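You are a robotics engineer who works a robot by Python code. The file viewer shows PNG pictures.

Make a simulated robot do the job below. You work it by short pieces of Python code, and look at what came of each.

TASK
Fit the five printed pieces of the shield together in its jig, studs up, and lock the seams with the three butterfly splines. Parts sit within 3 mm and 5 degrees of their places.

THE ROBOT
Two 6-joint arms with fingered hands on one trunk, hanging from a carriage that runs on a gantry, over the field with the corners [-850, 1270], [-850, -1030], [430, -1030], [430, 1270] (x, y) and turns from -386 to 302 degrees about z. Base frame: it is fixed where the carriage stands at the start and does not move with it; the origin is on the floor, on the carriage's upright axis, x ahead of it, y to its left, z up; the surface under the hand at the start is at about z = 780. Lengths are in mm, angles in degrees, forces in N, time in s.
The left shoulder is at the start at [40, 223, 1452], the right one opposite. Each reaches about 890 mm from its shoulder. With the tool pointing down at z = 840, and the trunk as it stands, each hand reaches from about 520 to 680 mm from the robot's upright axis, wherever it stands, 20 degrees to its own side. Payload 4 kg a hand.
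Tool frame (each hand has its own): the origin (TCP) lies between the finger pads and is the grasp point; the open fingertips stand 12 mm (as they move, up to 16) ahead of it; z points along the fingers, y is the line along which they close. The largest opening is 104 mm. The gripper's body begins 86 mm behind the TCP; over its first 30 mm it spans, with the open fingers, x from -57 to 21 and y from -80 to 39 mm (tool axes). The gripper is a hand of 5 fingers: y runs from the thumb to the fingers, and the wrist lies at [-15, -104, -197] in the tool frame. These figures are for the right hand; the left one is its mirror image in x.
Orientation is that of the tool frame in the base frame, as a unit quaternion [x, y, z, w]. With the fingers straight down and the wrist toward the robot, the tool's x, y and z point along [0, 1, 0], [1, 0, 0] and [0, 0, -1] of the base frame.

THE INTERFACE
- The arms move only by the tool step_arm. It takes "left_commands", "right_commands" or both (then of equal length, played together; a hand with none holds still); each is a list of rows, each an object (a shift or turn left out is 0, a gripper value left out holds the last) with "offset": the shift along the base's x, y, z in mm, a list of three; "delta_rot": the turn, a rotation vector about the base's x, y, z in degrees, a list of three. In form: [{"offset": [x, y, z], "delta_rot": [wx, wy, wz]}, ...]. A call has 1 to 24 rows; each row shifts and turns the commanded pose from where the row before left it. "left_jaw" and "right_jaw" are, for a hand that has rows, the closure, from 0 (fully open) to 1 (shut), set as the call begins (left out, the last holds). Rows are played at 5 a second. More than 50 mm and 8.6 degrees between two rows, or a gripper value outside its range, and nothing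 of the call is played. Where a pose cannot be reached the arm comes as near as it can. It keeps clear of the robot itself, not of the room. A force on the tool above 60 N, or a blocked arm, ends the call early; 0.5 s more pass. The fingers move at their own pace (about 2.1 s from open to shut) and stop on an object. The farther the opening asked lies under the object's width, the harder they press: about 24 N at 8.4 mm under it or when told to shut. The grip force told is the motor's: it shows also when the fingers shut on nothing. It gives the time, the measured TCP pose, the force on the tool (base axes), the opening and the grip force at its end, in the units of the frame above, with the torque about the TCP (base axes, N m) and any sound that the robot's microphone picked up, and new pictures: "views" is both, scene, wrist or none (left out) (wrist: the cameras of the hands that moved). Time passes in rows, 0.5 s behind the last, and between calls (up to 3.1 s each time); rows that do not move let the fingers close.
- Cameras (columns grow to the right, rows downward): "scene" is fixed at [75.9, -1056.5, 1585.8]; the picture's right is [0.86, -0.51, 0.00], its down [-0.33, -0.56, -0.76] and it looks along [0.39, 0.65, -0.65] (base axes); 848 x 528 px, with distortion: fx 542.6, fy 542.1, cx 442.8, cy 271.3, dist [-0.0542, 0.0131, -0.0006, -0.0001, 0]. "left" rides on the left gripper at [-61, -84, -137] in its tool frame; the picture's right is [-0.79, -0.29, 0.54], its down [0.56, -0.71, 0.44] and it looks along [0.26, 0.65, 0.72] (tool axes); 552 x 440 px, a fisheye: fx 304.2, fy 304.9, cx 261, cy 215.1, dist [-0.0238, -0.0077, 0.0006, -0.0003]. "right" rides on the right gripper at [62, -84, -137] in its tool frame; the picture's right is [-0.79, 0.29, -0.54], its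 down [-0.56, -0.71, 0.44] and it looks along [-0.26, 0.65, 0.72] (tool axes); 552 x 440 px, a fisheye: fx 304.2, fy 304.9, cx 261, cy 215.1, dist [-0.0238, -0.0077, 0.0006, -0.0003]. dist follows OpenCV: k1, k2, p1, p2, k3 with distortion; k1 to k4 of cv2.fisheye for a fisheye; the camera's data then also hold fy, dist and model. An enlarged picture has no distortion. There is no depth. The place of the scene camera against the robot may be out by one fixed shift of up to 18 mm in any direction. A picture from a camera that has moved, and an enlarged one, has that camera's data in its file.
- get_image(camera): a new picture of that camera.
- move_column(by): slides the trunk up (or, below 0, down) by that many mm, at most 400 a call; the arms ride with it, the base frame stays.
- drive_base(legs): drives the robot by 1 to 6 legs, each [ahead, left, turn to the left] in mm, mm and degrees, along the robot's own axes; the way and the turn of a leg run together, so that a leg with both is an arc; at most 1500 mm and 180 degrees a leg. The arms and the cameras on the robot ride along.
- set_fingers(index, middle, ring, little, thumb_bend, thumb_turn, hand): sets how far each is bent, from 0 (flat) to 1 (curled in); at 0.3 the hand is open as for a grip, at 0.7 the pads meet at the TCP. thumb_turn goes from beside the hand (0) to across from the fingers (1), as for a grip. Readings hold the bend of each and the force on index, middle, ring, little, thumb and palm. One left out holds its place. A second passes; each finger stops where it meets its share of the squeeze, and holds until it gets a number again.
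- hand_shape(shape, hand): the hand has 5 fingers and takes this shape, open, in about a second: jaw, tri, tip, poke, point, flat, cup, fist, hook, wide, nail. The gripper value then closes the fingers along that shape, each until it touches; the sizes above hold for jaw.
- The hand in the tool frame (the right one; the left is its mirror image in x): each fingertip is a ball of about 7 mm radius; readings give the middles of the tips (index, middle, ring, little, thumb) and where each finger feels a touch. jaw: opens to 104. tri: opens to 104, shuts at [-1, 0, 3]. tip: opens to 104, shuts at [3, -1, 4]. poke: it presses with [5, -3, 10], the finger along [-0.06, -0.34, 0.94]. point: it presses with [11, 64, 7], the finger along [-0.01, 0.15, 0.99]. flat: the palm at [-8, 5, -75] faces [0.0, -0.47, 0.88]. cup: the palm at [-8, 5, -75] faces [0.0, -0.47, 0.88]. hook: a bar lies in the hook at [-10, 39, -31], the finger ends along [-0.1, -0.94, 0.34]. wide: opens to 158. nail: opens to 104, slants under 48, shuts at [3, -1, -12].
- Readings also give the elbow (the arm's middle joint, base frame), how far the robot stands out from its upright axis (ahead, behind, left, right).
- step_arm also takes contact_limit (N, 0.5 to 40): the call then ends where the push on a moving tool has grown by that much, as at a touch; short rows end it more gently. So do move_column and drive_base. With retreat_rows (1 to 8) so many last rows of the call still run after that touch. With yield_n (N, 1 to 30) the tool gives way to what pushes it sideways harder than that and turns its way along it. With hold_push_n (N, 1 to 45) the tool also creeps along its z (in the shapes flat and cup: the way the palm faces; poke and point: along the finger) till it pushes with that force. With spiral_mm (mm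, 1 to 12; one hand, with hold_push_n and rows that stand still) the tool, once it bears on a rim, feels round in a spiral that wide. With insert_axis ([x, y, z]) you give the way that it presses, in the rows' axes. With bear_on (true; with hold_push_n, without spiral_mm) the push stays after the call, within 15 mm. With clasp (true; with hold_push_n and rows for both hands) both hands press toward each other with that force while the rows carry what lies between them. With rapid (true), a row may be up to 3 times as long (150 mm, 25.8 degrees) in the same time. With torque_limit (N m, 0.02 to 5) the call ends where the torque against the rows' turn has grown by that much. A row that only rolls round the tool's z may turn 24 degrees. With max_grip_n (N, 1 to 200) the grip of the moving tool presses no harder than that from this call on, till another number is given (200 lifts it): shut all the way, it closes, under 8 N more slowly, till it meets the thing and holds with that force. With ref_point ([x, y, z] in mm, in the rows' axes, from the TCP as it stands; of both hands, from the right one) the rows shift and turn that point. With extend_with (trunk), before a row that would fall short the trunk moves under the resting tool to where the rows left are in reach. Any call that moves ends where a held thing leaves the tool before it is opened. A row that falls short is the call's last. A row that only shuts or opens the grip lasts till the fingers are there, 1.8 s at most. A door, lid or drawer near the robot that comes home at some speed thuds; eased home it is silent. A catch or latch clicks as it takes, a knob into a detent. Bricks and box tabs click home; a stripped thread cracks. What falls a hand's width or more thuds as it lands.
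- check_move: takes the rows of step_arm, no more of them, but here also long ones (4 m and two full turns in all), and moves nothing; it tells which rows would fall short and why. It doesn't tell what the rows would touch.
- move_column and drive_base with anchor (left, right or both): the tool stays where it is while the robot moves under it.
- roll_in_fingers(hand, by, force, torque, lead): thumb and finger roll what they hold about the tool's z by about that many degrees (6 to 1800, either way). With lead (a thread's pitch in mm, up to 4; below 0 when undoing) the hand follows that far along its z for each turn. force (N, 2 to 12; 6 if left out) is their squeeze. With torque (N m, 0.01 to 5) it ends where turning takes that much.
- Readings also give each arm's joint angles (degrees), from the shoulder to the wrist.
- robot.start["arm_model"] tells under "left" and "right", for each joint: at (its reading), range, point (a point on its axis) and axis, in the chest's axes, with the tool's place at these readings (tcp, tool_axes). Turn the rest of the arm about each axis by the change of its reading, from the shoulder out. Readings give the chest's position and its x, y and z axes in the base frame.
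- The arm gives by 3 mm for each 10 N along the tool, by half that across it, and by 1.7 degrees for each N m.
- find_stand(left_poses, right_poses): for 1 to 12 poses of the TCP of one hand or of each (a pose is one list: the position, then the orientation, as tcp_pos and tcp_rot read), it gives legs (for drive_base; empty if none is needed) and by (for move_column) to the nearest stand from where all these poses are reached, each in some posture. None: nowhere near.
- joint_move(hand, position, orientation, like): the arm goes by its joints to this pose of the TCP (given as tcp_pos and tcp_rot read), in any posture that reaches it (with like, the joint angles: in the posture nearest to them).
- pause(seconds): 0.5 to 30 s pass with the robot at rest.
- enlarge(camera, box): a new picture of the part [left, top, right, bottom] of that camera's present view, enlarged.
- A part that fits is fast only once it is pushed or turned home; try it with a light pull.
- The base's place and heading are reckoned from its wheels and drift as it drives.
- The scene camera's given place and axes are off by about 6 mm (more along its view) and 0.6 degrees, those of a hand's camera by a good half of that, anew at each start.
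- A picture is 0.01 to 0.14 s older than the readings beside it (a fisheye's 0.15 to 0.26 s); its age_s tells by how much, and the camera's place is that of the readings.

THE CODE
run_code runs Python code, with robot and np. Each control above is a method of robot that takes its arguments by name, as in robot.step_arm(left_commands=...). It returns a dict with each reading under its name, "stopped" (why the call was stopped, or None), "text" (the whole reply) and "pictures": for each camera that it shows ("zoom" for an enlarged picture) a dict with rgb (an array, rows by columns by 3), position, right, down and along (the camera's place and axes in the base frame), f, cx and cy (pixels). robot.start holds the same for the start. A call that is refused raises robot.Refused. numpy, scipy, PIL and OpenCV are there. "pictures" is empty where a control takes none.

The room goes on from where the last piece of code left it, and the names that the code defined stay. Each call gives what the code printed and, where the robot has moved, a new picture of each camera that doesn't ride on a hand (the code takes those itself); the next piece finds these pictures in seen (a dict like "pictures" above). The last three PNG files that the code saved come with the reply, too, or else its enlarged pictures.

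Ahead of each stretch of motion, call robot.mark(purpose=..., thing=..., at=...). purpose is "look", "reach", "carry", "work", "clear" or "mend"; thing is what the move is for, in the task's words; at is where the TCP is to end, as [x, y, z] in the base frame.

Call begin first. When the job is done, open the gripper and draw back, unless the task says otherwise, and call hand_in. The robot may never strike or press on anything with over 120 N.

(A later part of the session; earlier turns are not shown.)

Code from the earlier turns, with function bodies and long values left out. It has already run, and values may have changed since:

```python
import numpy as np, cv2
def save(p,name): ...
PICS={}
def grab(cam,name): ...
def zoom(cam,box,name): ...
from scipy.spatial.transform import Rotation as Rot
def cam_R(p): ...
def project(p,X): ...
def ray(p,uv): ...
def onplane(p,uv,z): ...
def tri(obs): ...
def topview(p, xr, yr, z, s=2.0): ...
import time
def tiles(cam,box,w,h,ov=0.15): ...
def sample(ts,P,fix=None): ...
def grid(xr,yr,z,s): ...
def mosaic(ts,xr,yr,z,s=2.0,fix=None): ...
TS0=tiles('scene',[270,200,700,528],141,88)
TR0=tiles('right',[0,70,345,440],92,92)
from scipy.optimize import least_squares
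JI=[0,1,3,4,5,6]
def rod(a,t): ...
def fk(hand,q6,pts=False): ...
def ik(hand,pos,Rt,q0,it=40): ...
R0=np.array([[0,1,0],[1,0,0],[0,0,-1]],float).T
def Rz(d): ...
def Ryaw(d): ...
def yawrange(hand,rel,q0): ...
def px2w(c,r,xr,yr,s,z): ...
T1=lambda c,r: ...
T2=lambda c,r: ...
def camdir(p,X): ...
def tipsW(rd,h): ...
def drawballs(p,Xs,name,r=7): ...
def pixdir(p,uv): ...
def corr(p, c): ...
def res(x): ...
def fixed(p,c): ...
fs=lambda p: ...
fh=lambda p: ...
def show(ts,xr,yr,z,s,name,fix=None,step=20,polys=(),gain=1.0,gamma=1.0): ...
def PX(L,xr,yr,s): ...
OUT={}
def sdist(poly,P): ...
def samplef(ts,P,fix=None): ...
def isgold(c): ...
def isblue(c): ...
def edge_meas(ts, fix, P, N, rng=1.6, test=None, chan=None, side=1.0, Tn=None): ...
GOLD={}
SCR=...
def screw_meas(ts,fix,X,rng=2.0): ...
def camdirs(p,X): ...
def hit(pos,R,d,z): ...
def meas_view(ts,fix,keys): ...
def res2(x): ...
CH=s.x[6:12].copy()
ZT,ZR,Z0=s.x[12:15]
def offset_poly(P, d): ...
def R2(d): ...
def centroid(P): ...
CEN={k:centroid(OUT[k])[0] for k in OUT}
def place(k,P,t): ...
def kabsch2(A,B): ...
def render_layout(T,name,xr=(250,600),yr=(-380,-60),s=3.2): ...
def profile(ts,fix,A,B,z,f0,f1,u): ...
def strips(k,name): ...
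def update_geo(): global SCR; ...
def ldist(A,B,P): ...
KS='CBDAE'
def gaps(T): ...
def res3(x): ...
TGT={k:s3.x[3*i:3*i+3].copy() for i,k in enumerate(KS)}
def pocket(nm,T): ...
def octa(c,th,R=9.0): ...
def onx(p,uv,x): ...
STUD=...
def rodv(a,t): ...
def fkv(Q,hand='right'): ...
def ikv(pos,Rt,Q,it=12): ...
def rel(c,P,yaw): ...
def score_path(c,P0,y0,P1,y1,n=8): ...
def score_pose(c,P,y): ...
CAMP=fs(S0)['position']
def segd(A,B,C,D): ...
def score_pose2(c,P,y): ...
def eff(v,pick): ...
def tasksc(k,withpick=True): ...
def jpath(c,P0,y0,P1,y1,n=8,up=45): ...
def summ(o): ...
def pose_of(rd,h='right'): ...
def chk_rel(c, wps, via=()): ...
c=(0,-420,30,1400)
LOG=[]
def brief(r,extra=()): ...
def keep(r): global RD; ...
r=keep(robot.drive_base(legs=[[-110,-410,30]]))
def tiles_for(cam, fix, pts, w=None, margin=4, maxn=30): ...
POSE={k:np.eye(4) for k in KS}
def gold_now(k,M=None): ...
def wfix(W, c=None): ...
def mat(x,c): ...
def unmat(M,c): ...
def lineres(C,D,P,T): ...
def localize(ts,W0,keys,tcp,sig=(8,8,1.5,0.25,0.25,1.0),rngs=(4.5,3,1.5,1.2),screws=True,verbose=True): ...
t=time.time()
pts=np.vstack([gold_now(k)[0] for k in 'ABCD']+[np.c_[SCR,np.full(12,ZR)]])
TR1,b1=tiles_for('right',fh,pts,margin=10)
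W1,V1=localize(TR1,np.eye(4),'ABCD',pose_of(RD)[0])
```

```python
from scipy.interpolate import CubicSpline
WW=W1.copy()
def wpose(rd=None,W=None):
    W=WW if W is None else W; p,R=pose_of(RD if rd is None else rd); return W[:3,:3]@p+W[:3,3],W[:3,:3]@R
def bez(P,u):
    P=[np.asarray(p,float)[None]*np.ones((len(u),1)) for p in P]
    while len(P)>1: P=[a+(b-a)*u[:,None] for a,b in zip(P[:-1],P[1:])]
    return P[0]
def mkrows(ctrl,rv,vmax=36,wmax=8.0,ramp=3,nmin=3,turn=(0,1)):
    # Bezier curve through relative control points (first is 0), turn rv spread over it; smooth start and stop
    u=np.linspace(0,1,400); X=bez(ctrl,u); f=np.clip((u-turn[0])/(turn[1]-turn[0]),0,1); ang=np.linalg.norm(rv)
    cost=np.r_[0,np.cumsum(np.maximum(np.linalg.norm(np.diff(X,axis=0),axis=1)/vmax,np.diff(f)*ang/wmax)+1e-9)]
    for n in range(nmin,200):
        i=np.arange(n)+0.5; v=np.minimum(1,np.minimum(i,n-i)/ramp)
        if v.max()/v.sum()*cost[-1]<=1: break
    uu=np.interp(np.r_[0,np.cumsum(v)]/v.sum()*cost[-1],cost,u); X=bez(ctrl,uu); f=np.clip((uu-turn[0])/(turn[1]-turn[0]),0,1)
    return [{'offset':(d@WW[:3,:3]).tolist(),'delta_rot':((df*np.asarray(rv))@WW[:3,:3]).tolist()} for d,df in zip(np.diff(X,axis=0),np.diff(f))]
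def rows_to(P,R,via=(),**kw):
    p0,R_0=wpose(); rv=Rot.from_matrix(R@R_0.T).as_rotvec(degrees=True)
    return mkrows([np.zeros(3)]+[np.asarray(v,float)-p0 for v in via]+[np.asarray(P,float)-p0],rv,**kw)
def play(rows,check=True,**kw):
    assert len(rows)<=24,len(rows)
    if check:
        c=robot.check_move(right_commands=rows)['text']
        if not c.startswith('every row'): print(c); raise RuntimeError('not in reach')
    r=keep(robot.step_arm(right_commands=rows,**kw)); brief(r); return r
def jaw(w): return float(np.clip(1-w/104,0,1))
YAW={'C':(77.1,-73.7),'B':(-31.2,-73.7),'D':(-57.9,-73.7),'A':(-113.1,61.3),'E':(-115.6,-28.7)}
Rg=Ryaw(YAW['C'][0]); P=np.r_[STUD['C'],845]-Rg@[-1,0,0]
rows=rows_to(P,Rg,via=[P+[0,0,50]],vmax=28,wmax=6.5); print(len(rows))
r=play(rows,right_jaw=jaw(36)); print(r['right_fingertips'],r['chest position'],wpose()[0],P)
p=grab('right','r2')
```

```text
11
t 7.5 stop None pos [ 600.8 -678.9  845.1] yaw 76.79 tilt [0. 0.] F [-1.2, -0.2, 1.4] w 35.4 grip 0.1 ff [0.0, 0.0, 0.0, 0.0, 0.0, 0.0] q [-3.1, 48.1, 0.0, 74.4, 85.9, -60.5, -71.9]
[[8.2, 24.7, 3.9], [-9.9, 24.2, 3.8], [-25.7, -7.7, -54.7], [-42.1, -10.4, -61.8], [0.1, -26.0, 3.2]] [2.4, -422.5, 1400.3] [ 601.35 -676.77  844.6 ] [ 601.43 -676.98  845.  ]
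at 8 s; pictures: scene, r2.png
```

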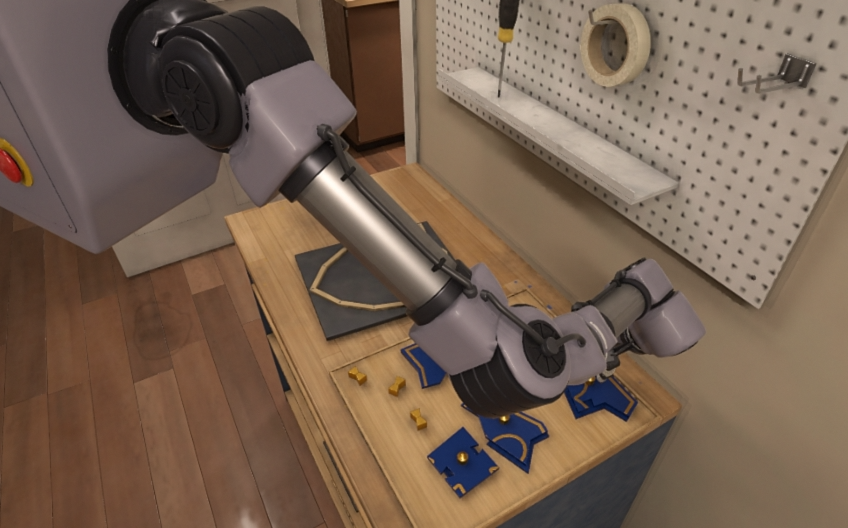

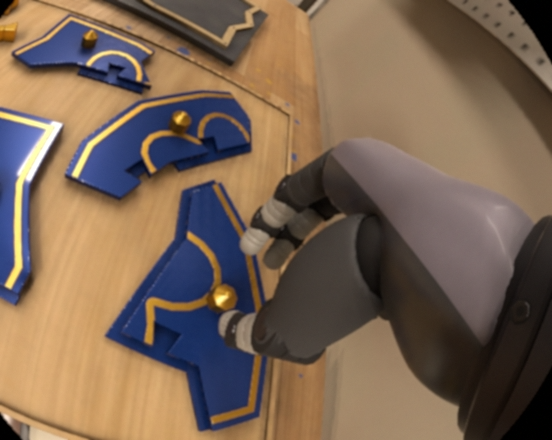

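```python
pts=np.vstack([gold_now(k)[0] for k in 'ABCD'])
TR2,b2=tiles_for('right',wfix(WW),pts,w=130,margin=6); print(len(TR2))
W2,V2=localize(TR2,WW,'ABCD',pose_of(RD)[0],sig=(2,2,1.5,0.25,0.25,0.3),rngs=(3,1.5,1.2))
print(wpose(W=W2)[0],unmat(W2,pose_of(RD)[0]))
pz=zoom('right',[200,200,330,360],'r2F'); drawballs(fh(pz),tipsW(RD,'right')[[0,1,4]],'a.png')
TIPV=[(dict(RD,pictures=None),pz)]
```

```text
10
localize n 982 screws 4 rms 0.086 corr [ 1.09 -2.09  1.06  0.1   0.23 -0.4 ] sd [0.03 0.03 0.04 0.01 0.01 0.01]
[ 602.43 -678.86  845.67] [ 1.63  0.04  0.57  0.22  0.07 -0.38]
at 8 s; pictures: r2F.png, a.png
```

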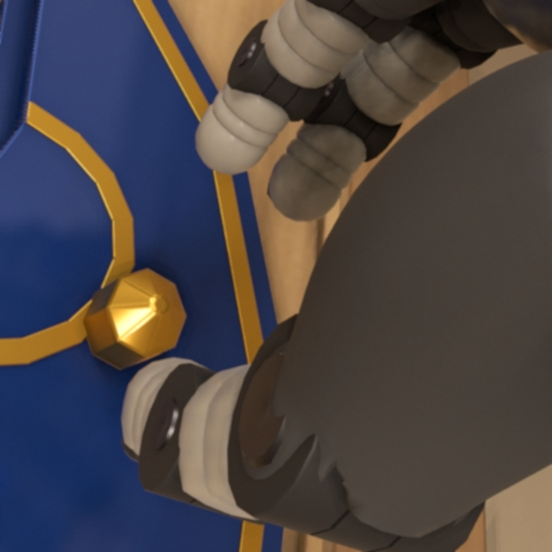

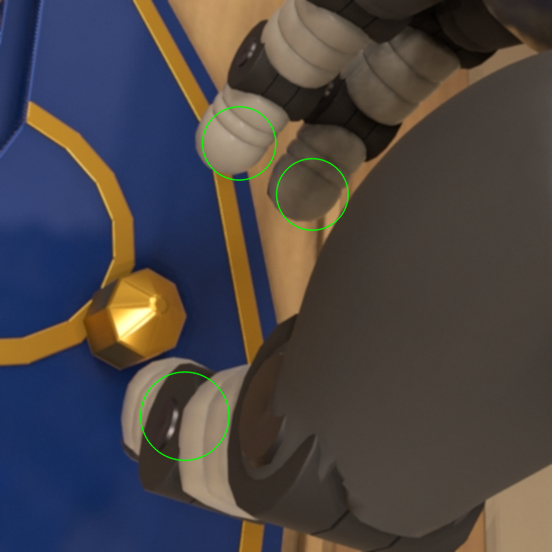

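```python
for nm,rd,p in [('r0',robot.start,PICS['r0']),('r0z',robot.start,TR0[0]),('r1',LOG[2],PICS['r1']),('r1z',LOG[2],TR1[0]),('r2',RD,PICS['r2']),('r2z',RD,TR2[0])]:
    P,R=pose_of(rd); print(nm,R.T@(p['position']-P),(cam_R(p)@R).round(4).tolist(),rd['right_tcp_rot'])
for rd in LOG+[robot.start]:
    q=np.array(rd['right_joint angles'])[JI]; p,R=fk('right',q); A=np.array(rd['chest axes']).T
    print(A@p+rd['chest position']-pose_of(rd)[0],Rot.from_matrix(A@R@pose_of(rd)[1].T).as_rotvec(degrees=True))
```

```text
r0 [  61.59  -84.51 -137.33] [[-0.7885, 0.2889, -0.543], [-0.5584, -0.7064, 0.4349], [-0.2579, 0.6461, 0.7183]] [0.707, 0.707, 0.001, 0.0]
r0z [  61.59  -84.51 -137.33] [[-0.7885, 0.2889, -0.543], [-0.5584, -0.7064, 0.4349], [-0.2579, 0.6461, 0.7183]] [0.707, 0.707, 0.001, 0.0]
r1 [  62.07  -85.57 -136.91] [[-0.788, 0.2882, -0.544], [-0.5585, -0.7065, 0.4348], [-0.259, 0.6464, 0.7176]] [0.496, 0.868, 0.0, -0.001]
r1z [  62.07  -85.57 -136.91] [[-0.788, 0.2882, -0.544], [-0.5585, -0.7065, 0.4348], [-0.259, 0.6464, 0.7176]] [0.496, 0.868, 0.0, -0.001]
r2 [  63.19  -84.79 -137.5 ] [[-0.7888, 0.2897, -0.5421], [-0.5585, -0.7061, 0.4353], [-0.2566, 0.6461, 0.7188]] [0.115, 0.993, 0.0, 0.0]
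r2z [  63.19  -84.79 -137.5 ] [[-0.7888, 0.2897, -0.5421], [-0.5585, -0.7061, 0.4353], [-0.2566, 0.6461, 0.7188]] [0.115, 0.993, 0.0, 0.0]
[ 1.09 -2.2   0.51] [-0.13  0.01 -0.  ]
[ 0.41 -1.13 -0.54] [-0.03 -0.03  0.08]
[-0.68 -0.53 -0.08] [-0.1  -0.08 -0.09]
[-0.6   0.34  0.65] [0.05 0.07 0.06]
[ 0.95 -2.07  0.38] [-0.06  0.04 -0.05]
at 8 s; pictures: none, as the robot has not moved
```

```python
MREL=np.array([62.0,-84.6,-137.2]); MROT=np.mean([cam_R(p)@pose_of(rd)[1] for rd,p in [(robot.start,TR0[0]),(LOG[2],TR1[0]),(RD,TR2[0])]],0)
U_,_,V_=np.linalg.svd(MROT); MROT=U_@V_
def mount():
    return MREL+MROT.T@CH[:3],Rot.from_rotvec(np.radians(CH[3:6])).as_matrix().T@MROT
def tool_from_cam(c):
    m,Rm=mount(); R=cam_R(c).T@Rm; return c['position']-R@m,R
def set_ww(c):
    global WW
    p,R=tool_from_cam(c); p0,R_0=pose_of(RD); WW=np.eye(4); WW[:3,:3]=R@R_0.T; WW[:3,3]=p-WW[:3,:3]@p0
def ypr(R):
    yaw=np.degrees(np.arctan2(R[1,1],R[0,1])); return np.r_[Rot.from_matrix(R@Ryaw(yaw).T).as_rotvec(degrees=True)[:2],yaw]
set_ww(wfix(W2)(TR2[0])); print(wpose()[0],ypr(wpose()[1]))
GC=np.array([-1.0,0.0,0])   # the stud's axis in the tool frame
P=np.r_[STUD['C'],811.5]-Rg@GC
rows=rows_to(P,Rg,via=[P+[0,0,20]],vmax=8,ramp=2); print(len(rows))
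r=play(rows,contact_limit=5)
if r['stopped'] is None:
    r=play([{'offset':[0,0,-0.6]}]*12,contact_limit=2.0,check=False)
print(r['text']); print(wpose()[0])
```

```text
[ 601.02 -678.74  845.87] [ 0.21  0.14 76.45]
7
t 9.6 stop None pos [ 599.7 -677.1  811.5] yaw 77.71 tilt [0. 0.] F [0.0, -0.2, -0.8] w 35.4 grip 0.1 ff [0.0, 0.0, 0.0, 0.1, 0.0, 0.0] q [2.2, 43.1, 0.0, 65.1, 83.2, -62.3, -79.3]
t 11.1 stop stopped in row 5 (right hand): the force on the tool changed by as much as was asked; the commanded pose now lies on the row's line, as far along as the tool got pos [ 599.9 -676.   810.5] yaw 77.71 tilt [0. 0.] F [-0.3, -0.1, 0.2] w 35.5 grip 0.0 ff [0.0, 0.0, 0.0, 0.0, 0.5, 0.0] q [2.4, 43.0, 0.0, 64.7, 83.1, -62.4, -79.6]
t: 11.1
left_tcp_pos: [297.1, 243.6, 972.2]
left_tcp_rot: [0.496, 0.868, -0.001, -0.001]
left_contact_force: [1.0, 0.6, -0.2]
left_wrist_torque: [0.0, -0.01, -0.02]
left_grip_width: 103.5
left_finger_force: 0.1
left_shape: jaw
left_bend: [0.3, 0.3, 0.3, 0.3, 0.3, 0.98]
left_finger forces: [0.0, 0.1, 0.0, 0.1, 0.1, 0.0]
left_fingertips: [[-11.7, 57.6, 3.0], [9.8, 59.1, 4.2], [30.8, 58.3, -0.2], [54.5, 54.6, -18.1], [-0.2, -58.9, 2.1]]
left_joint angles: [21.7, 22.1, 0.0, 83.4, 22.9, -68.6, -2.6]
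left_elbow: [-17.4, -22.6, 1112.6]
right_tcp_pos: [599.9, -676.0, 810.5]
right_tcp_rot: [0.107, 0.994, 0.0, 0.0]
right_contact_force: [-0.3, -0.1, 0.2]
right_wrist_torque: [-0.01, 0.03, -0.01]
right_grip_width: 35.5
right_finger_force: 0.0
right_shape: tri
right_bend: [0.56, 0.56, 0.95, 0.96, 0.57, 1.0]
right_finger forces: [0.0, 0.0, 0.0, 0.0, 0.5, 0.0]
right_fingertips: [[8.2, 24.7, 3.9], [-9.9, 24.2, 3.8], [-25.7, -7.7, -54.7], [-42.1, -10.4, -61.8], [0.1, -26.0, 3.2]]
right_touch: [-, -, -, -, [3.9, -30.2, 12.1]]
right_joint angles: [2.4, 43.0, 0.0, 64.7, 83.1, -62.4, -79.6]
right_elbow: [304.0, -774.8, 1151.7]
right joints allow a turn about the tool's z of: [220.0, -40.0]
trunk travel left (down, up): [-573.0, 227.0]
robot x, y, heading: [0.0, -422.4, 30.6]
stands out: [668.0, 94.0, 487.0, 669.0]
chest position: [2.4, -422.6, 1400.3]
chest axes: [[0.8615, 0.5077, 0.0], [-0.5077, 0.8615, 0.0], [0.0, 0.0, 1.0]]
stopped in row 5 (right hand): the force on the tool changed by as much as was asked; the commanded pose now lies on the row's line, as far along as the tool got
[ 600.06 -675.7   811.28]
at 11 s; pictures: scene
```

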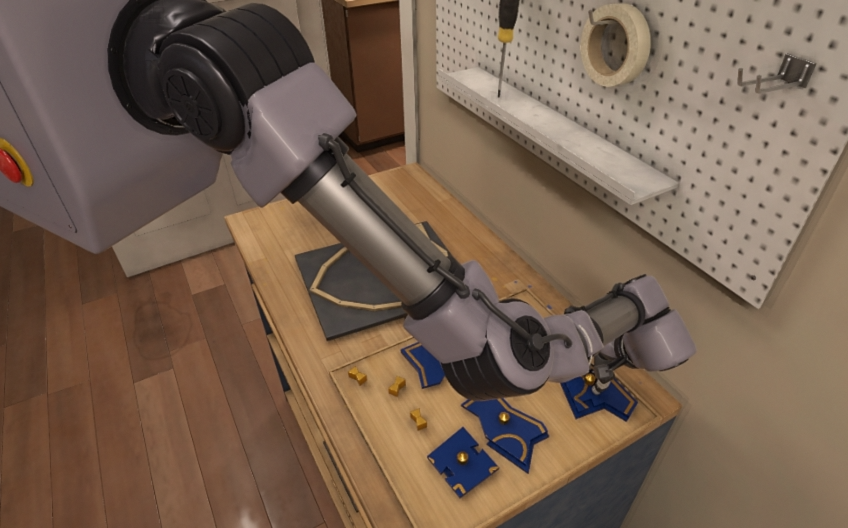

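```python
def look(keys,w=130,extra=None,**kw):
    pts=np.vstack([gold_now(k)[0] for k in keys]+([] if extra is None else [extra]))
    ts,b=tiles_for('right',wfix(WW),pts,w=w,margin=6)
    kw.setdefault('sig',(2,2,1.5,0.25,0.25,0.4)); kw.setdefault('rngs',(3,1.5,1.2))
    W,V=localize(ts,WW,keys,pose_of(RD)[0],**kw); fx=wfix(W); set_ww(fx(ts[0]))
    print('tiles',len(ts),'tool',wpose()[0],ypr(wpose()[1]),'reading',pose_of(RD)[0],ypr(pose_of(RD)[1]))
    VIEWS.append((V,{k:v for k,v in RD.items() if k!='pictures'},wpose()))
    return ts,fx,b
VIEWS=[]
ts,fx,b=look('BCD'); p,R=wpose(); print('stud in tool',R.T@(np.r_[STUD['C'],ZT-0.4]-p))
pz=zoom('right',[200,200,330,360],'r3F')
def tool_cam(pz):
    q=dict(pz); m,Rm=mount(); q['position']=m; q['right'],q['down'],q['along']=Rm; return q
drawballs(tool_cam(pz),np.array(RD['right_fingertips'])[[0,1,4]],'a.png')
```

```text
localize n 665 screws 0 rms 0.080 corr [ 1.37 -0.05 -2.07 -0.18 -0.12  0.34] sd [0.04 0.03 0.04 0.02 0.03 0.02]
tiles 8 tool [ 601.9  -676.57  809.05] [ 0.03  0.07 77.8 ] reading [ 599.9 -676.   810.5] [ 0.    0.   77.71]
stud in tool [-0.64 -0.51 12.91]
at 11 s; pictures: r3F.png, a.png
```

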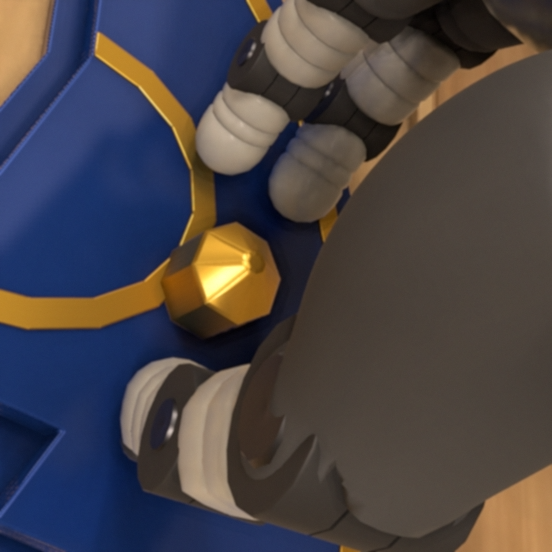

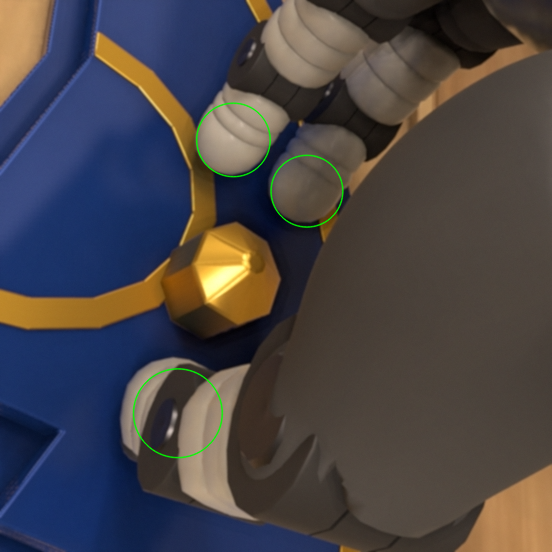

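```python
r=play([{'offset':[0,0,0]}]*2,check=False,right_jaw=1.0,max_grip_n=15)
print(r['right_fingertips'],r.get('right_touch'),r['right_bend'])
pz=zoom('right',[200,200,330,360],'r4F')
```

```text
t 12.8 stop None pos [ 599.8 -675.9  810.3] yaw 77.71 tilt [0. 0.] F [0.0, 0.0, 0.0] w 11.0 grip 10.7 ff [5.5, 5.1, 0.0, 0.0, 9.8, 0.1] q [2.4, 43.0, 0.0, 64.6, 83.2, -62.4, -79.6]
[[6.2, 13.4, 3.9], [-10.1, 11.9, 3.9], [-26.3, -7.0, -58.8], [-41.9, -10.2, -64.9], [-0.2, -13.3, 2.6]] [[4.6, 8.9, 4.7], [-6.7, 8.3, 4.2], None, None, [-0.7, -6.8, 3.0]] [0.66, 0.66, 0.97, 0.98, 0.66, 1.0]
at 13 s; pictures: scene, r4F.png
```

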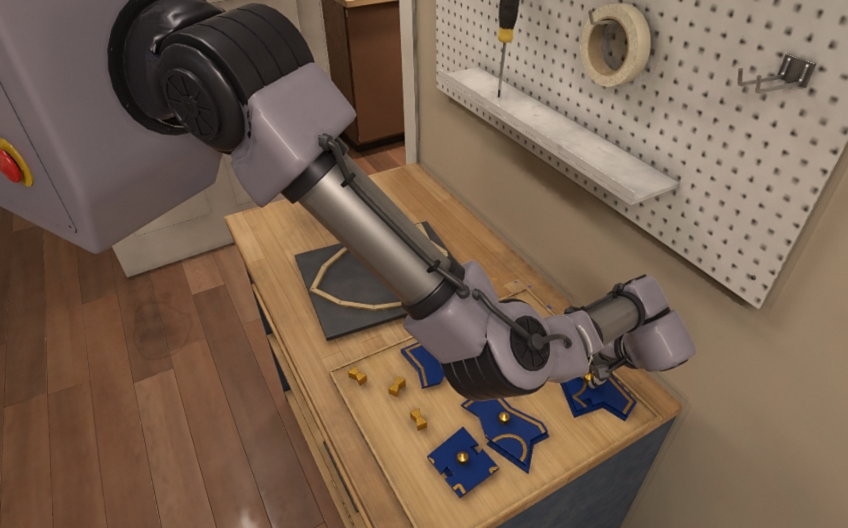

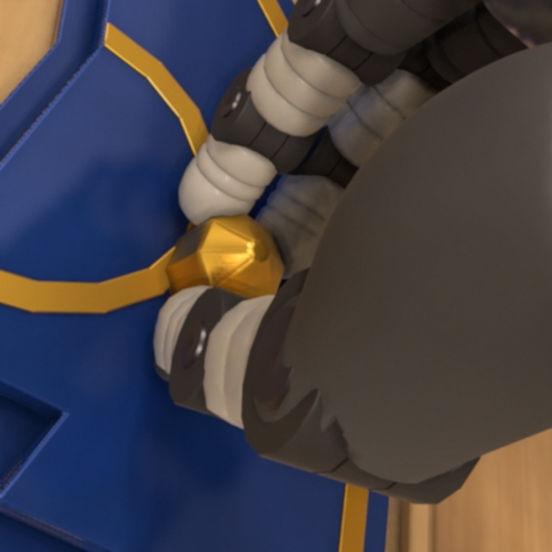

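```python
def Tm(p,R): M=np.eye(4); M[:3,:3]=R; M[:3,3]=p; return M
def studpt(k,M=None):
    M=POSE[k] if M is None else M; return M[:3,:3]@np.r_[STUD[k],ZT]+M[:3,3]
def fit_piece(k,views,M0,rngs=(4.5,3,1.5,1.2),sig=(6,6,6,5,5,8),verbose=True):
    # views: list of (tiles, fix); M0: first guess of the piece's pose in the frame of those cameras
    c=studpt(k,M0); x=np.zeros(6); P0,N0=GOLD[k]; T0_=np.cross(N0,[0,0,1])
    for rng in rngs:
        M=mat(x,c)@M0; p,n,t=gold_now(k,M); obs=[]
        for ts,fx in views:
            if not len(ts): continue
            o=edge_meas(ts,fx,p,n,rng=rng,Tn=t); ok=~np.isnan(o); C=fx(ts[0])['position']; D=p[ok]+o[ok,None]*n[ok]-C
            obs.append((C,D/np.linalg.norm(D,axis=1,keepdims=True),ok))
        def rs(x):
            p,n,t=gold_now(k,mat(x,c)@M0); return np.concatenate([lineres(C,D,p[ok],t[ok])/0.25 for C,D,ok in obs]+[x/np.array(sig)])
        s=least_squares(rs,x,loss='cauchy' if rng<2 else 'soft_l1'); x=s.x
    if verbose: print('fit',k,'n',[int(o[2].sum()) for o in obs],'rms %.3f'%(0.25*1.48*np.median(np.abs(s.fun[:-6]))),'corr',x,'sd',np.sqrt(np.diag(np.linalg.inv(s.jac.T@s.jac))))
    return mat(x,c)@M0
def inhand(k,G0,ts=None,**kw):
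    if ts is None: ts,b=tiles_for('right',tool_cam,gold_now(k,G0)[0],w=130,margin=8)
    G=fit_piece(k,[(ts,tool_cam)],G0,**kw); Gn=np.linalg.inv(Tm([0,0,0],Ryaw(YAW[k][0])))
    print(' stud in tool',studpt(k,G),'turn against nominal',Rot.from_matrix(G[:3,:3]@Gn[:3,:3].T).as_rotvec(degrees=True))
    return G,ts
GRIP=np.linalg.inv(Tm(*wpose()))@POSE['C']
GRIP,ts=inhand('C',GRIP)
robot.mark(purpose='carry',thing='bottom-right piece of the shield',at=[345,-248,816])
p,R=wpose(); r=play(rows_to(p+[0,0,60],R,vmax=14,ramp=3))
GRIP,ts=inhand('C',GRIP); print(r['right_fingertips'],r.get('right_touch')); p=grab('right','r5')
```

```text
fit C n [236] rms 0.039 corr [ 0.12  2.31 -0.03  0.02  0.09  1.2 ] sd [0.09 0.05 0.12 0.07 0.15 0.11]
 stud in tool [-0.64  1.72 12.28] turn against nominal [0.04 0.02 1.91]
t 14.7 stop None pos [ 600.2 -677.1  870.8] yaw 77.60 tilt [-0.13 -0.1 ] F [-1.3, 0.2, -0.6] w 9.4 grip 14.9 ff [6.8, 7.2, 0.0, 0.1, 13.7, 0.1] q [-5.5, 51.5, 0.0, 79.5, 87.5, -60.1, -68.6]
fit C n [236] rms 0.040 corr [-0.23  0.04  0.27  0.51 -0.93  0.39] sd [0.09 0.05 0.12 0.07 0.16 0.11]
 stud in tool [-0.87  1.75 12.55] turn against nominal [ 0.53 -0.92  2.3 ]
[[7.2, 12.3, 5.1], [-10.1, 11.9, 3.9], [-26.8, -5.5, -65.7], [-42.8, -7.2, -71.1], [-0.2, -13.3, 2.6]] [[4.2, 9.7, 4.4], [-7.3, 7.5, 4.1], None, None, [-0.7, -8.3, 3.0]]
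at 15 s; pictures: scene, r5.png
```

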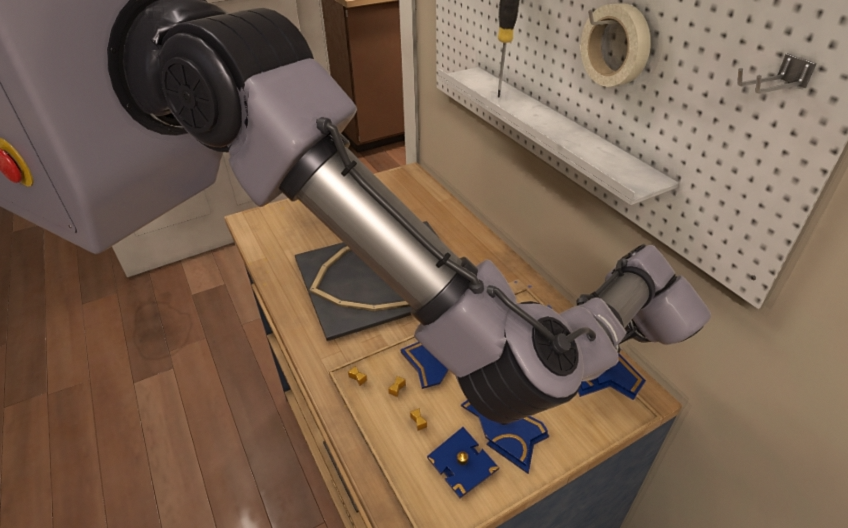

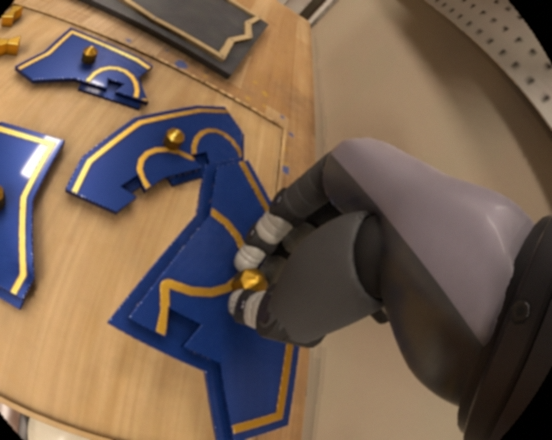

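```python
def leg_to(x,y):
    bx,by,h=RD['robot x, y, heading']; v=R2(-h)@np.array([x-bx,y-by]); return [float(v[0]),float(v[1]),0]
r=keep(robot.drive_base(legs=[leg_to(-120,-90)])); brief(r,['robot x, y, heading','chest position'])
p=grab('right','r6')
```

```text
t 17.3 stop None pos [ 480.4 -342.7  869.8] yaw 77.83 tilt [-0.11  0.01] F [0.9, -0.2, -1.5] w 9.4 grip 15.0 ff [7.0, 7.1, 0.0, 0.1, 13.6, 0.0] q [-5.5, 51.5, 0.0, 79.5, 87.6, -60.1, -68.6] ('robot x, y, heading', [-115.4, -88.3, 30.5]) ('chest position', [-119.0, -89.9, 1399.8])
at 17 s; pictures: scene, r6.png
```

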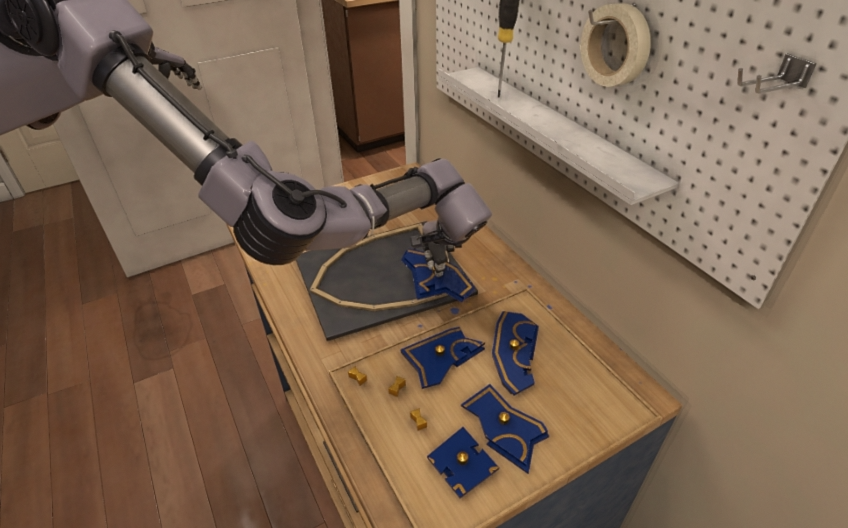

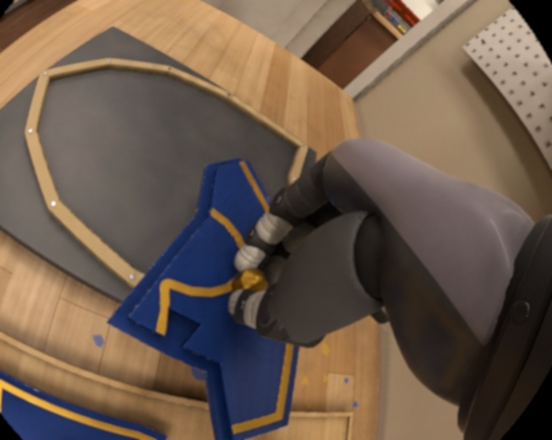

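```python
ZP=ZR-7.4
def rim_points(C):
    # silhouette edges of the rim as seen from C: points, normal (tan -> dark), tangent
    P=[];N=[];T=[]
    for d,zt,sg in ((5.1,ZR-0.45,1),(-6.7,ZR-2.5,-1)):
        V=offset_poly(SCR,d)
        for i in range(12):
            A,B=V[i],V[(i+1)%12]; L=np.linalg.norm(B-A); t=(B-A)/L; n=np.array([-t[1],t[0]])*sg
            for s_ in np.arange(9,L-8,3.0):
                X=A+s_*t; slope=((X-C[:2])@n)/(C[2]-zt)
                if slope<0.08: continue
                if sg<0 and slope>0.62: X=X-1.6*n; z=ZR-0.45
                else: z=zt
                P.append([*X,z]); N.append([*n,0]); T.append([*t,0])
    return np.array(P),np.array(N),np.array(T)
def istan(c): return (c[...,0]>1.35*c[...,2])&(c[...,0]>90)&(c[...,0]<2.6*c[...,2])
def isdark(c): return (c.max(-1)<125)&(c.max(-1)<1.35*c.min(-1)+6)
def rim_meas(ts,fx,rng):
    P,N,T=rim_points(fx(ts[0])['position']); o=edge_meas(ts,fx,P,N,rng=rng,Tn=T,test=lambda a,b: istan(a)&isdark(b),chan=lambda C:C[...,0]); ok=~np.isnan(o)
    return P[ok],N[ok],T[ok],o[ok]
P_,N_,T_,o_=rim_meas(TS0,fs,1.5); print('scene',len(o_),o_.mean(),o_.std(),[(z,o_[P_[:,2]==z].mean()) for z in set(P_[:,2])])
P_,N_,T_,o_=rim_meas(TR0,fh,1.5); print('hand0',len(o_),o_.mean(),o_.std(),[(z,o_[P_[:,2]==z].mean()) for z in set(P_[:,2])])
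def localize(ts,W0,keys,tcp,sig=(8,8,1.5,0.25,0.25,1.0),rngs=(4.5,3,1.5,1.2),screws=True,verbose=True):
    x=np.zeros(6); tcp=W0[:3,:3]@tcp+W0[:3,3]
    for rng in rngs:
        fx=wfix(mat(x,tcp)@W0); cam=fx(ts[0]); D=[];P=[];T=[];Wt=[];ids={}
        for k in keys:
            p,n,t=gold_now(k); o=edge_meas(ts,fx,p,n,rng=rng,Tn=t); ok=~np.isnan(o)
            D.append(camdirs(cam,p[ok]+o[ok,None]*n[ok])); P.append(p[ok]); T.append(t[ok]); ids[k]=np.where(ok)[0]; Wt.append(np.ones(ok.sum()))
        ns=0; nr=0; scr={}
        if screws:
            p,n,t,o=rim_meas(ts,fx,rng); nr=len(o)
            if nr: D.append(camdirs(cam,p+o[:,None]*n)); P.append(p); T.append(t); Wt.append(np.full(nr,0.7))
        if screws and rng<2:
            for i,X in enumerate(SCR):
                m=screw_meas(ts,fx,[*X,ZR])
                if m is not None:
                    ns+=1; scr[i]=camdirs(cam,m)
                    for t in ([1.,0,0],[0,1.,0]): D.append(np.tile(scr[i],(8,1))); P.append(np.tile([*X,ZR],(8,1))); T.append(np.tile(t,(8,1))); Wt.append(np.ones(8))
        gold={k:(ids[k],D[i]) for i,k in enumerate(keys)}
        D=np.vstack(D);P=np.vstack(P);T=np.vstack(T);Wt=np.concatenate(Wt)
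        def rs(x):
            c=wfix(mat(x,tcp)@W0)(ts[0]); return np.r_[Wt*lineres(c['position'],D@cam_R(c),P,T)/0.25,x/np.array(sig)]
        s=least_squares(rs,x,loss='cauchy' if rng<2 else 'soft_l1'); x=s.x
    if verbose: print('localize n',len(D),'rim',nr,'screws',ns,'rms %.3f'%(0.25*1.48*np.median(np.abs(s.fun[:-6]))),'corr',x,'sd',np.sqrt(np.diag(np.linalg.inv(s.jac.T@s.jac))))
    return mat(x,tcp)@W0,{'p':{k:v for k,v in ts[0].items() if k!='rgb'},'gold':gold,'scr':scr,'pose':{k:POSE[k].copy() for k in keys}}
RIMP=np.vstack([np.c_[SCR[i]+np.linspace(0,1,8)[:,None]*(SCR[(i+1)%12]-SCR[i]),np.full(8,ZR)] for i in range(12)])
ts,fx,b=look('A',extra=np.vstack([RIMP,gold_now('C',Tm(*wpose())@GRIP)[0]]),sig=(6,6,1.5,0.25,0.25,0.8),rngs=(6,4,3,1.5,1.2))
GRIP,_=inhand('C',GRIP,ts); Mh=Tm(*wpose())@GRIP
tss,_=tiles_for('scene',fs,gold_now('C',Mh)[0]); Ms=fit_piece('C',[(tss,fs),(ts,fx)],Mh)
show(ts,(250,600),(-420,-60),ZR,2.5,'a.png',fx,polys=[(SCR,(0,255,0))]);
```

```text
scene 206 0.009965909337536282 0.054101126762393904 [(np.float64(800.0628215550109), np.float64(0.009965909337536282))]
hand0 149 0.054856157862901975 0.08507763453610384 [(np.float64(800.0628215550109), np.float64(0.07902111592500292)), (np.float64(798.012821555011), np.float64(0.0158530676574057))]
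localize n 570 rim 124 screws 8 rms 0.068 corr [-0.13  0.54  1.91 -0.06 -0.12 -0.21] sd [0.04 0.04 0.07 0.02 0.02 0.01]
tiles 11 tool [ 482.26 -343.04  869.28] [-0.14 -0.08 77.83] reading [ 480.4 -342.7  869.8] [-0.11  0.01 77.83]
fit C n [236] rms 0.026 corr [-0.04 -0.02  0.   -0.03 -0.09  0.12] sd [0.09 0.05 0.12 0.07 0.16 0.11]
 stud in tool [-0.91  1.74 12.55] turn against nominal [ 0.5  -1.01  2.42]
fit C n [285, 220] rms 0.174 corr [-1.34 -0.31  0.7  -0.01 -0.02 -0.2 ] sd [0.08 0.04 0.08 0.06 0.07 0.09]
at 17 s; pictures: a.png
```

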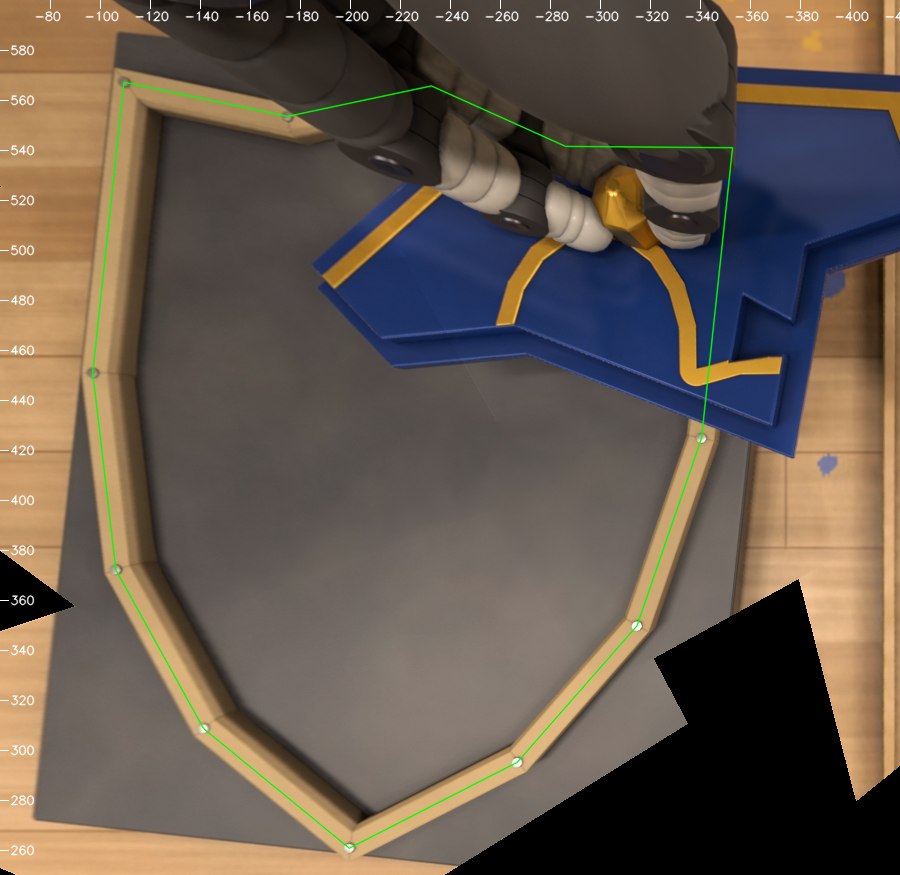

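```python
Ms1=fit_piece('C',[(tss,fs)],Mh); Mh1=fit_piece('C',[(ts,fx)],Mh)
c=studpt('C',Mh); v=c-CAMP; v/=np.linalg.norm(v); d=studpt('C',Ms1)-c; print('scene-only shift across its view',d-v*(d@v),'along',d@v)
u=c-fx(ts[0])['position']; print('hand ray',u/np.linalg.norm(u),np.linalg.norm(u),'scene ray',v)
# is the hand camera's picture consistent in scale? fit with a free focal factor on the rim
def loc_f(ts,fx,keys):
    cam=fx(ts[0]); D=[];P=[];T=[]
    for k in keys:
        p,n,t=gold_now(k); o=edge_meas(ts,fx,p,n,rng=1.2,Tn=t); ok=~np.isnan(o); D.append(camdirs(cam,p[ok]+o[ok,None]*n[ok])); P.append(p[ok]); T.append(t[ok])
    p,n,t,o=rim_meas(ts,fx,1.2)
    if len(o): D.append(camdirs(cam,p+o[:,None]*n)); P.append(p); T.append(t)
    D=np.vstack(D);P=np.vstack(P);T=np.vstack(T)
    def rs(x):
        pos,R=corr(cam,x[:6]); d=D/D[:,2:]; d=np.c_[d[:,:2]*(1+x[6]/100)+x[7:9]/100,d[:,2]]; return lineres(pos,d@R,P,T)/0.1
    s=least_squares(rs,np.zeros(9),loss='cauchy'); print(len(D),s.x,np.sqrt(np.diag(np.linalg.inv(s.jac.T@s.jac))),0.148*np.median(abs(s.fun)),0.148*np.median(abs(rs(np.zeros(9)))))
loc_f(ts,fx,'A'); loc_f(TR1,wfix(W1),'ABCD'); loc_f(TR2,wfix(W2),'ABCD'); loc_f(TR0,fh,'ABCD')
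print([ (t['f'],t['age_s'],t['position'].tolist()) for t in ts])
```

```text
fit C n [287] rms 0.076 corr [-0.38  1.62 -1.14  0.15 -0.03  0.02] sd [0.34 0.59 0.57 0.09 0.07 0.12]
fit C n [236] rms 0.026 corr [ 0.  0. -0. -0. -0. -0.] sd [0.1  0.04 0.12 0.07 0.16 0.11]
scene-only shift across its view [-1.01  0.52 -0.06] along 1.6638839393550295
hand ray [ 0.43  0.36 -0.83] 180.3284771519747 scene ray [ 0.38  0.66 -0.65]
442 [ -1.95   1.77 -39.83   4.6    5.87   0.01 -11.62  -9.7    7.51] [ 1.16  0.98 11.5   1.34  1.72  0.02  2.76  2.7   2.1 ] 0.058824373480944256 0.08731795756292024
998 [-0.45  0.21 23.2  -1.88 -2.37 -0.01  5.72  4.22 -3.31] [0.18 0.16 4.51 0.36 0.46 0.01 1.22 0.84 0.66] 0.06649860560320528 0.08139973524260079
981 [-0.37  0.1  17.98 -2.37 -2.9   0.01  7.8   5.23 -4.14] [0.2  0.18 3.95 0.52 0.64 0.01 1.89 1.21 0.98] 0.07528014969993217 0.08810457232644656
1089 [-0.41  0.13 18.72 -1.3  -1.62 -0.01  3.88  2.91 -2.29] [ 0.36  0.29 12.65  0.85  1.09  0.    2.81  1.97  1.55] 0.08361550438911598 0.10213810914075415
[(307.2, 0.175, [402.5, -412.3, 1005.8]), (660.0, 0.175, [402.5, -412.3, 1005.8]), (861.0, 0.175, [402.5, -412.3, 1005.8]), (758.9, 0.175, [402.5, -412.3, 1005.8]), (1069.7, 0.175, [402.5, -412.3, 1005.8]), (1185.7, 0.175, [402.5, -412.3, 1005.8]), (839.3, 0.175, [402.5, -412.3, 1005.8]), (816.6, 0.175, [402.5, -412.3, 1005.8]), (1186.9, 0.175, [402.5, -412.3, 1005.8]), (1136.7, 0.175, [402.5, -412.3, 1005.8]), (789.5, 0.175, [402.5, -412.3, 1005.8])]
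at 17 s; pictures: none, as the robot has not moved
```

```python
g=robot.get_image(camera='right'); print(g['text'],g.get('t'),list(g.keys())); print(g['pictures']['right']['position'],g['pictures']['right']['age_s'])
ts_old=ts
ts,fx,b=look('A',extra=np.vstack([RIMP,gold_now('C',Tm(*wpose())@GRIP)[0]]),rngs=(3,1.5,1.2))
GRIP,_=inhand('C',GRIP,ts); Mh=Tm(*wpose())@GRIP
tss,_=tiles_for('scene',fs,gold_now('C',Mh)[0]); Ms=fit_piece('C',[(tss,fs),(ts,fx)],Mh); Ms1=fit_piece('C',[(tss,fs)],Mh)
print(tss[0]['age_s'])
```

```text
taken None ['stopped', 'text', 'taken', 'pictures']
[ 402.5 -412.3 1005.8] 0.175
localize n 570 rim 124 screws 8 rms 0.066 corr [-0.46  0.07  1.3   0.01  0.04 -0.13] sd [0.04 0.04 0.07 0.02 0.02 0.01]
tiles 10 tool [ 482.27 -343.05  869.27] [-0.14 -0.08 77.83] reading [ 480.4 -342.7  869.8] [-0.11  0.01 77.83]
fit C n [236] rms 0.026 corr [-0.    0.01  0.    0.05 -0.02  0.04] sd [0.1  0.05 0.12 0.07 0.16 0.11]
 stud in tool [-0.91  1.75 12.55] turn against nominal [ 0.55 -1.04  2.46]
fit C n [286, 220] rms 0.159 corr [-1.34 -0.32  0.7   0.03 -0.01 -0.19] sd [0.08 0.04 0.08 0.06 0.07 0.09]
fit C n [286] rms 0.077 corr [-0.38  1.6  -1.13  0.2  -0.02  0.06] sd [0.34 0.59 0.57 0.09 0.07 0.12]
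0.06
at 17 s; pictures: 156_zoom.png, 157_zoom.png, 159_zoom.png
```

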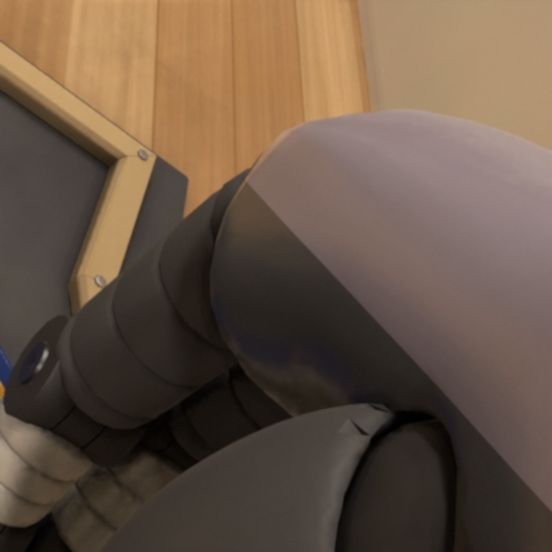

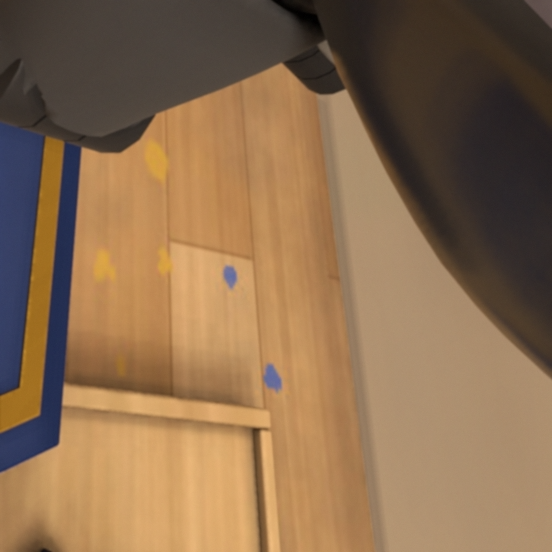

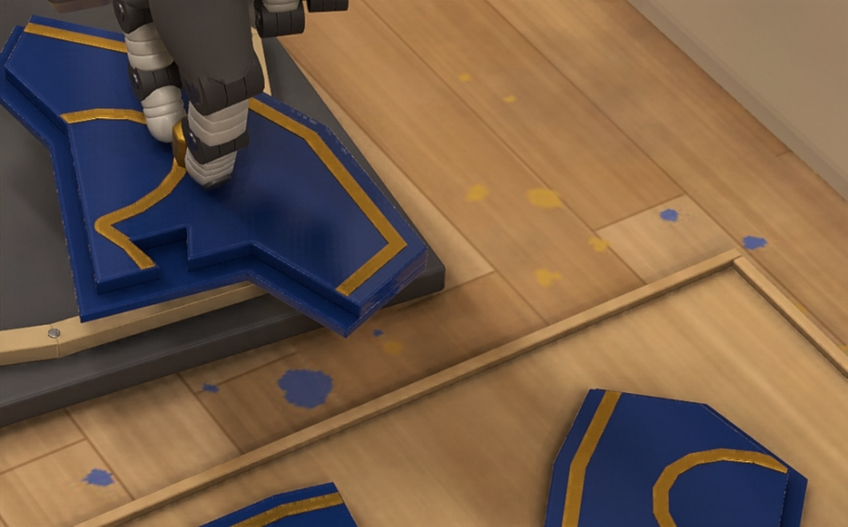

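```python
DZ=7.0
def tgt_mat(k,t=None,dz=0.0,dxy=(0,0)):
    t=TGT[k] if t is None else t; M=np.eye(4); M[:3,:3]=Rz(t[2]); M[:2,3]=t[:2]+np.array(dxy)-R2(t[2])@CEN[k]; M[2,3]=DZ+dz; return M
def err_to(k,M,Mt):
    e=unmat(M@np.linalg.inv(Mt),studpt(k,Mt)); return e
Tt=tgt_mat('C',dz=16,dxy=(0.5,0.3))@np.linalg.inv(GRIP); p,R=wpose()
print(Tt[:3,3],ypr(Tt[:3,:3]))
rows=rows_to(Tt[:3,3],Tt[:3,:3],via=[np.r_[Tt[:2,3],p[2]]],wmax=8.3,ramp=3.5); print(len(rows))
r=play(rows)
HP=lambda k,G: gold_now(k,Tm(*wpose())@G)[0]
ts,fx,b=look('',extra=np.vstack([RIMP,HP('C',GRIP)]),sig=(3,3,1.5,0.25,0.25,0.6),rngs=(5,3,1.5,1.2))
GRIP,_=inhand('C',GRIP,ts); Mh=Tm(*wpose())@GRIP
tss,_=tiles_for('scene',fs,gold_now('C',Mh)[0]); Ms=fit_piece('C',[(tss,fs),(ts,fx)],Mh); Ms1=fit_piece('C',[(tss,fs)],Mh)
for M in (Mh,Ms,Ms1): print(err_to('C',M,tgt_mat('C')))
save(b,'a.png'); zoom('scene',[290,215,480,335],'b')
```

```text
[ 345.56 -245.26  832.09] [ -0.22  -1.15 -71.22]
22
t 22.0 stop None pos [ 342.8 -245.7  832.2] yaw -71.12 tilt [ 0.04 -0.92] F [0.6, -0.5, -1.4] w 9.3 grip 15.1 ff [7.7, 7.1, 0.0, 0.1, 13.4, 0.0] q [-9.4, -1.7, 0.0, 93.1, -38.3, -91.3, 103.6]
localize n 249 rim 137 screws 7 rms 0.055 corr [-0.41  2.41  2.03 -0.   -0.13  0.32] sd [0.06 0.07 0.11 0.03 0.04 0.02]
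tiles 10 tool [ 343.26 -242.96  832.74] [ -0.01  -1.14 -70.81] reading [ 342.8 -245.7  832.2] [  0.04  -0.92 -71.12]
fit C n [211] rms 0.062 corr [ 0.01 -0.27  0.25  0.02 -0.78  1.87] sd [0.09 0.05 0.12 0.08 0.17 0.12]
 stud in tool [-0.9   1.48 12.81] turn against nominal [ 0.57 -1.8   4.33]
fit C n [296, 211] rms 0.085 corr [-0.7  -0.46 -0.81  0.34 -0.04 -0.39] sd [0.03 0.03 0.03 0.07 0.06 0.03]
fit C n [295] rms 0.068 corr [-0.56  0.77 -1.92  0.19  0.25 -0.35] sd [0.44 1.41 1.3  0.16 0.1  0.18]
[-1.86  2.89 16.39 -0.    0.76 -1.47]
[-2.56  2.44 15.58  0.33  0.72 -1.86]
[-2.43  3.66 14.47  0.19  1.   -1.82]
at 22 s; pictures: scene, a.png, b.png
```

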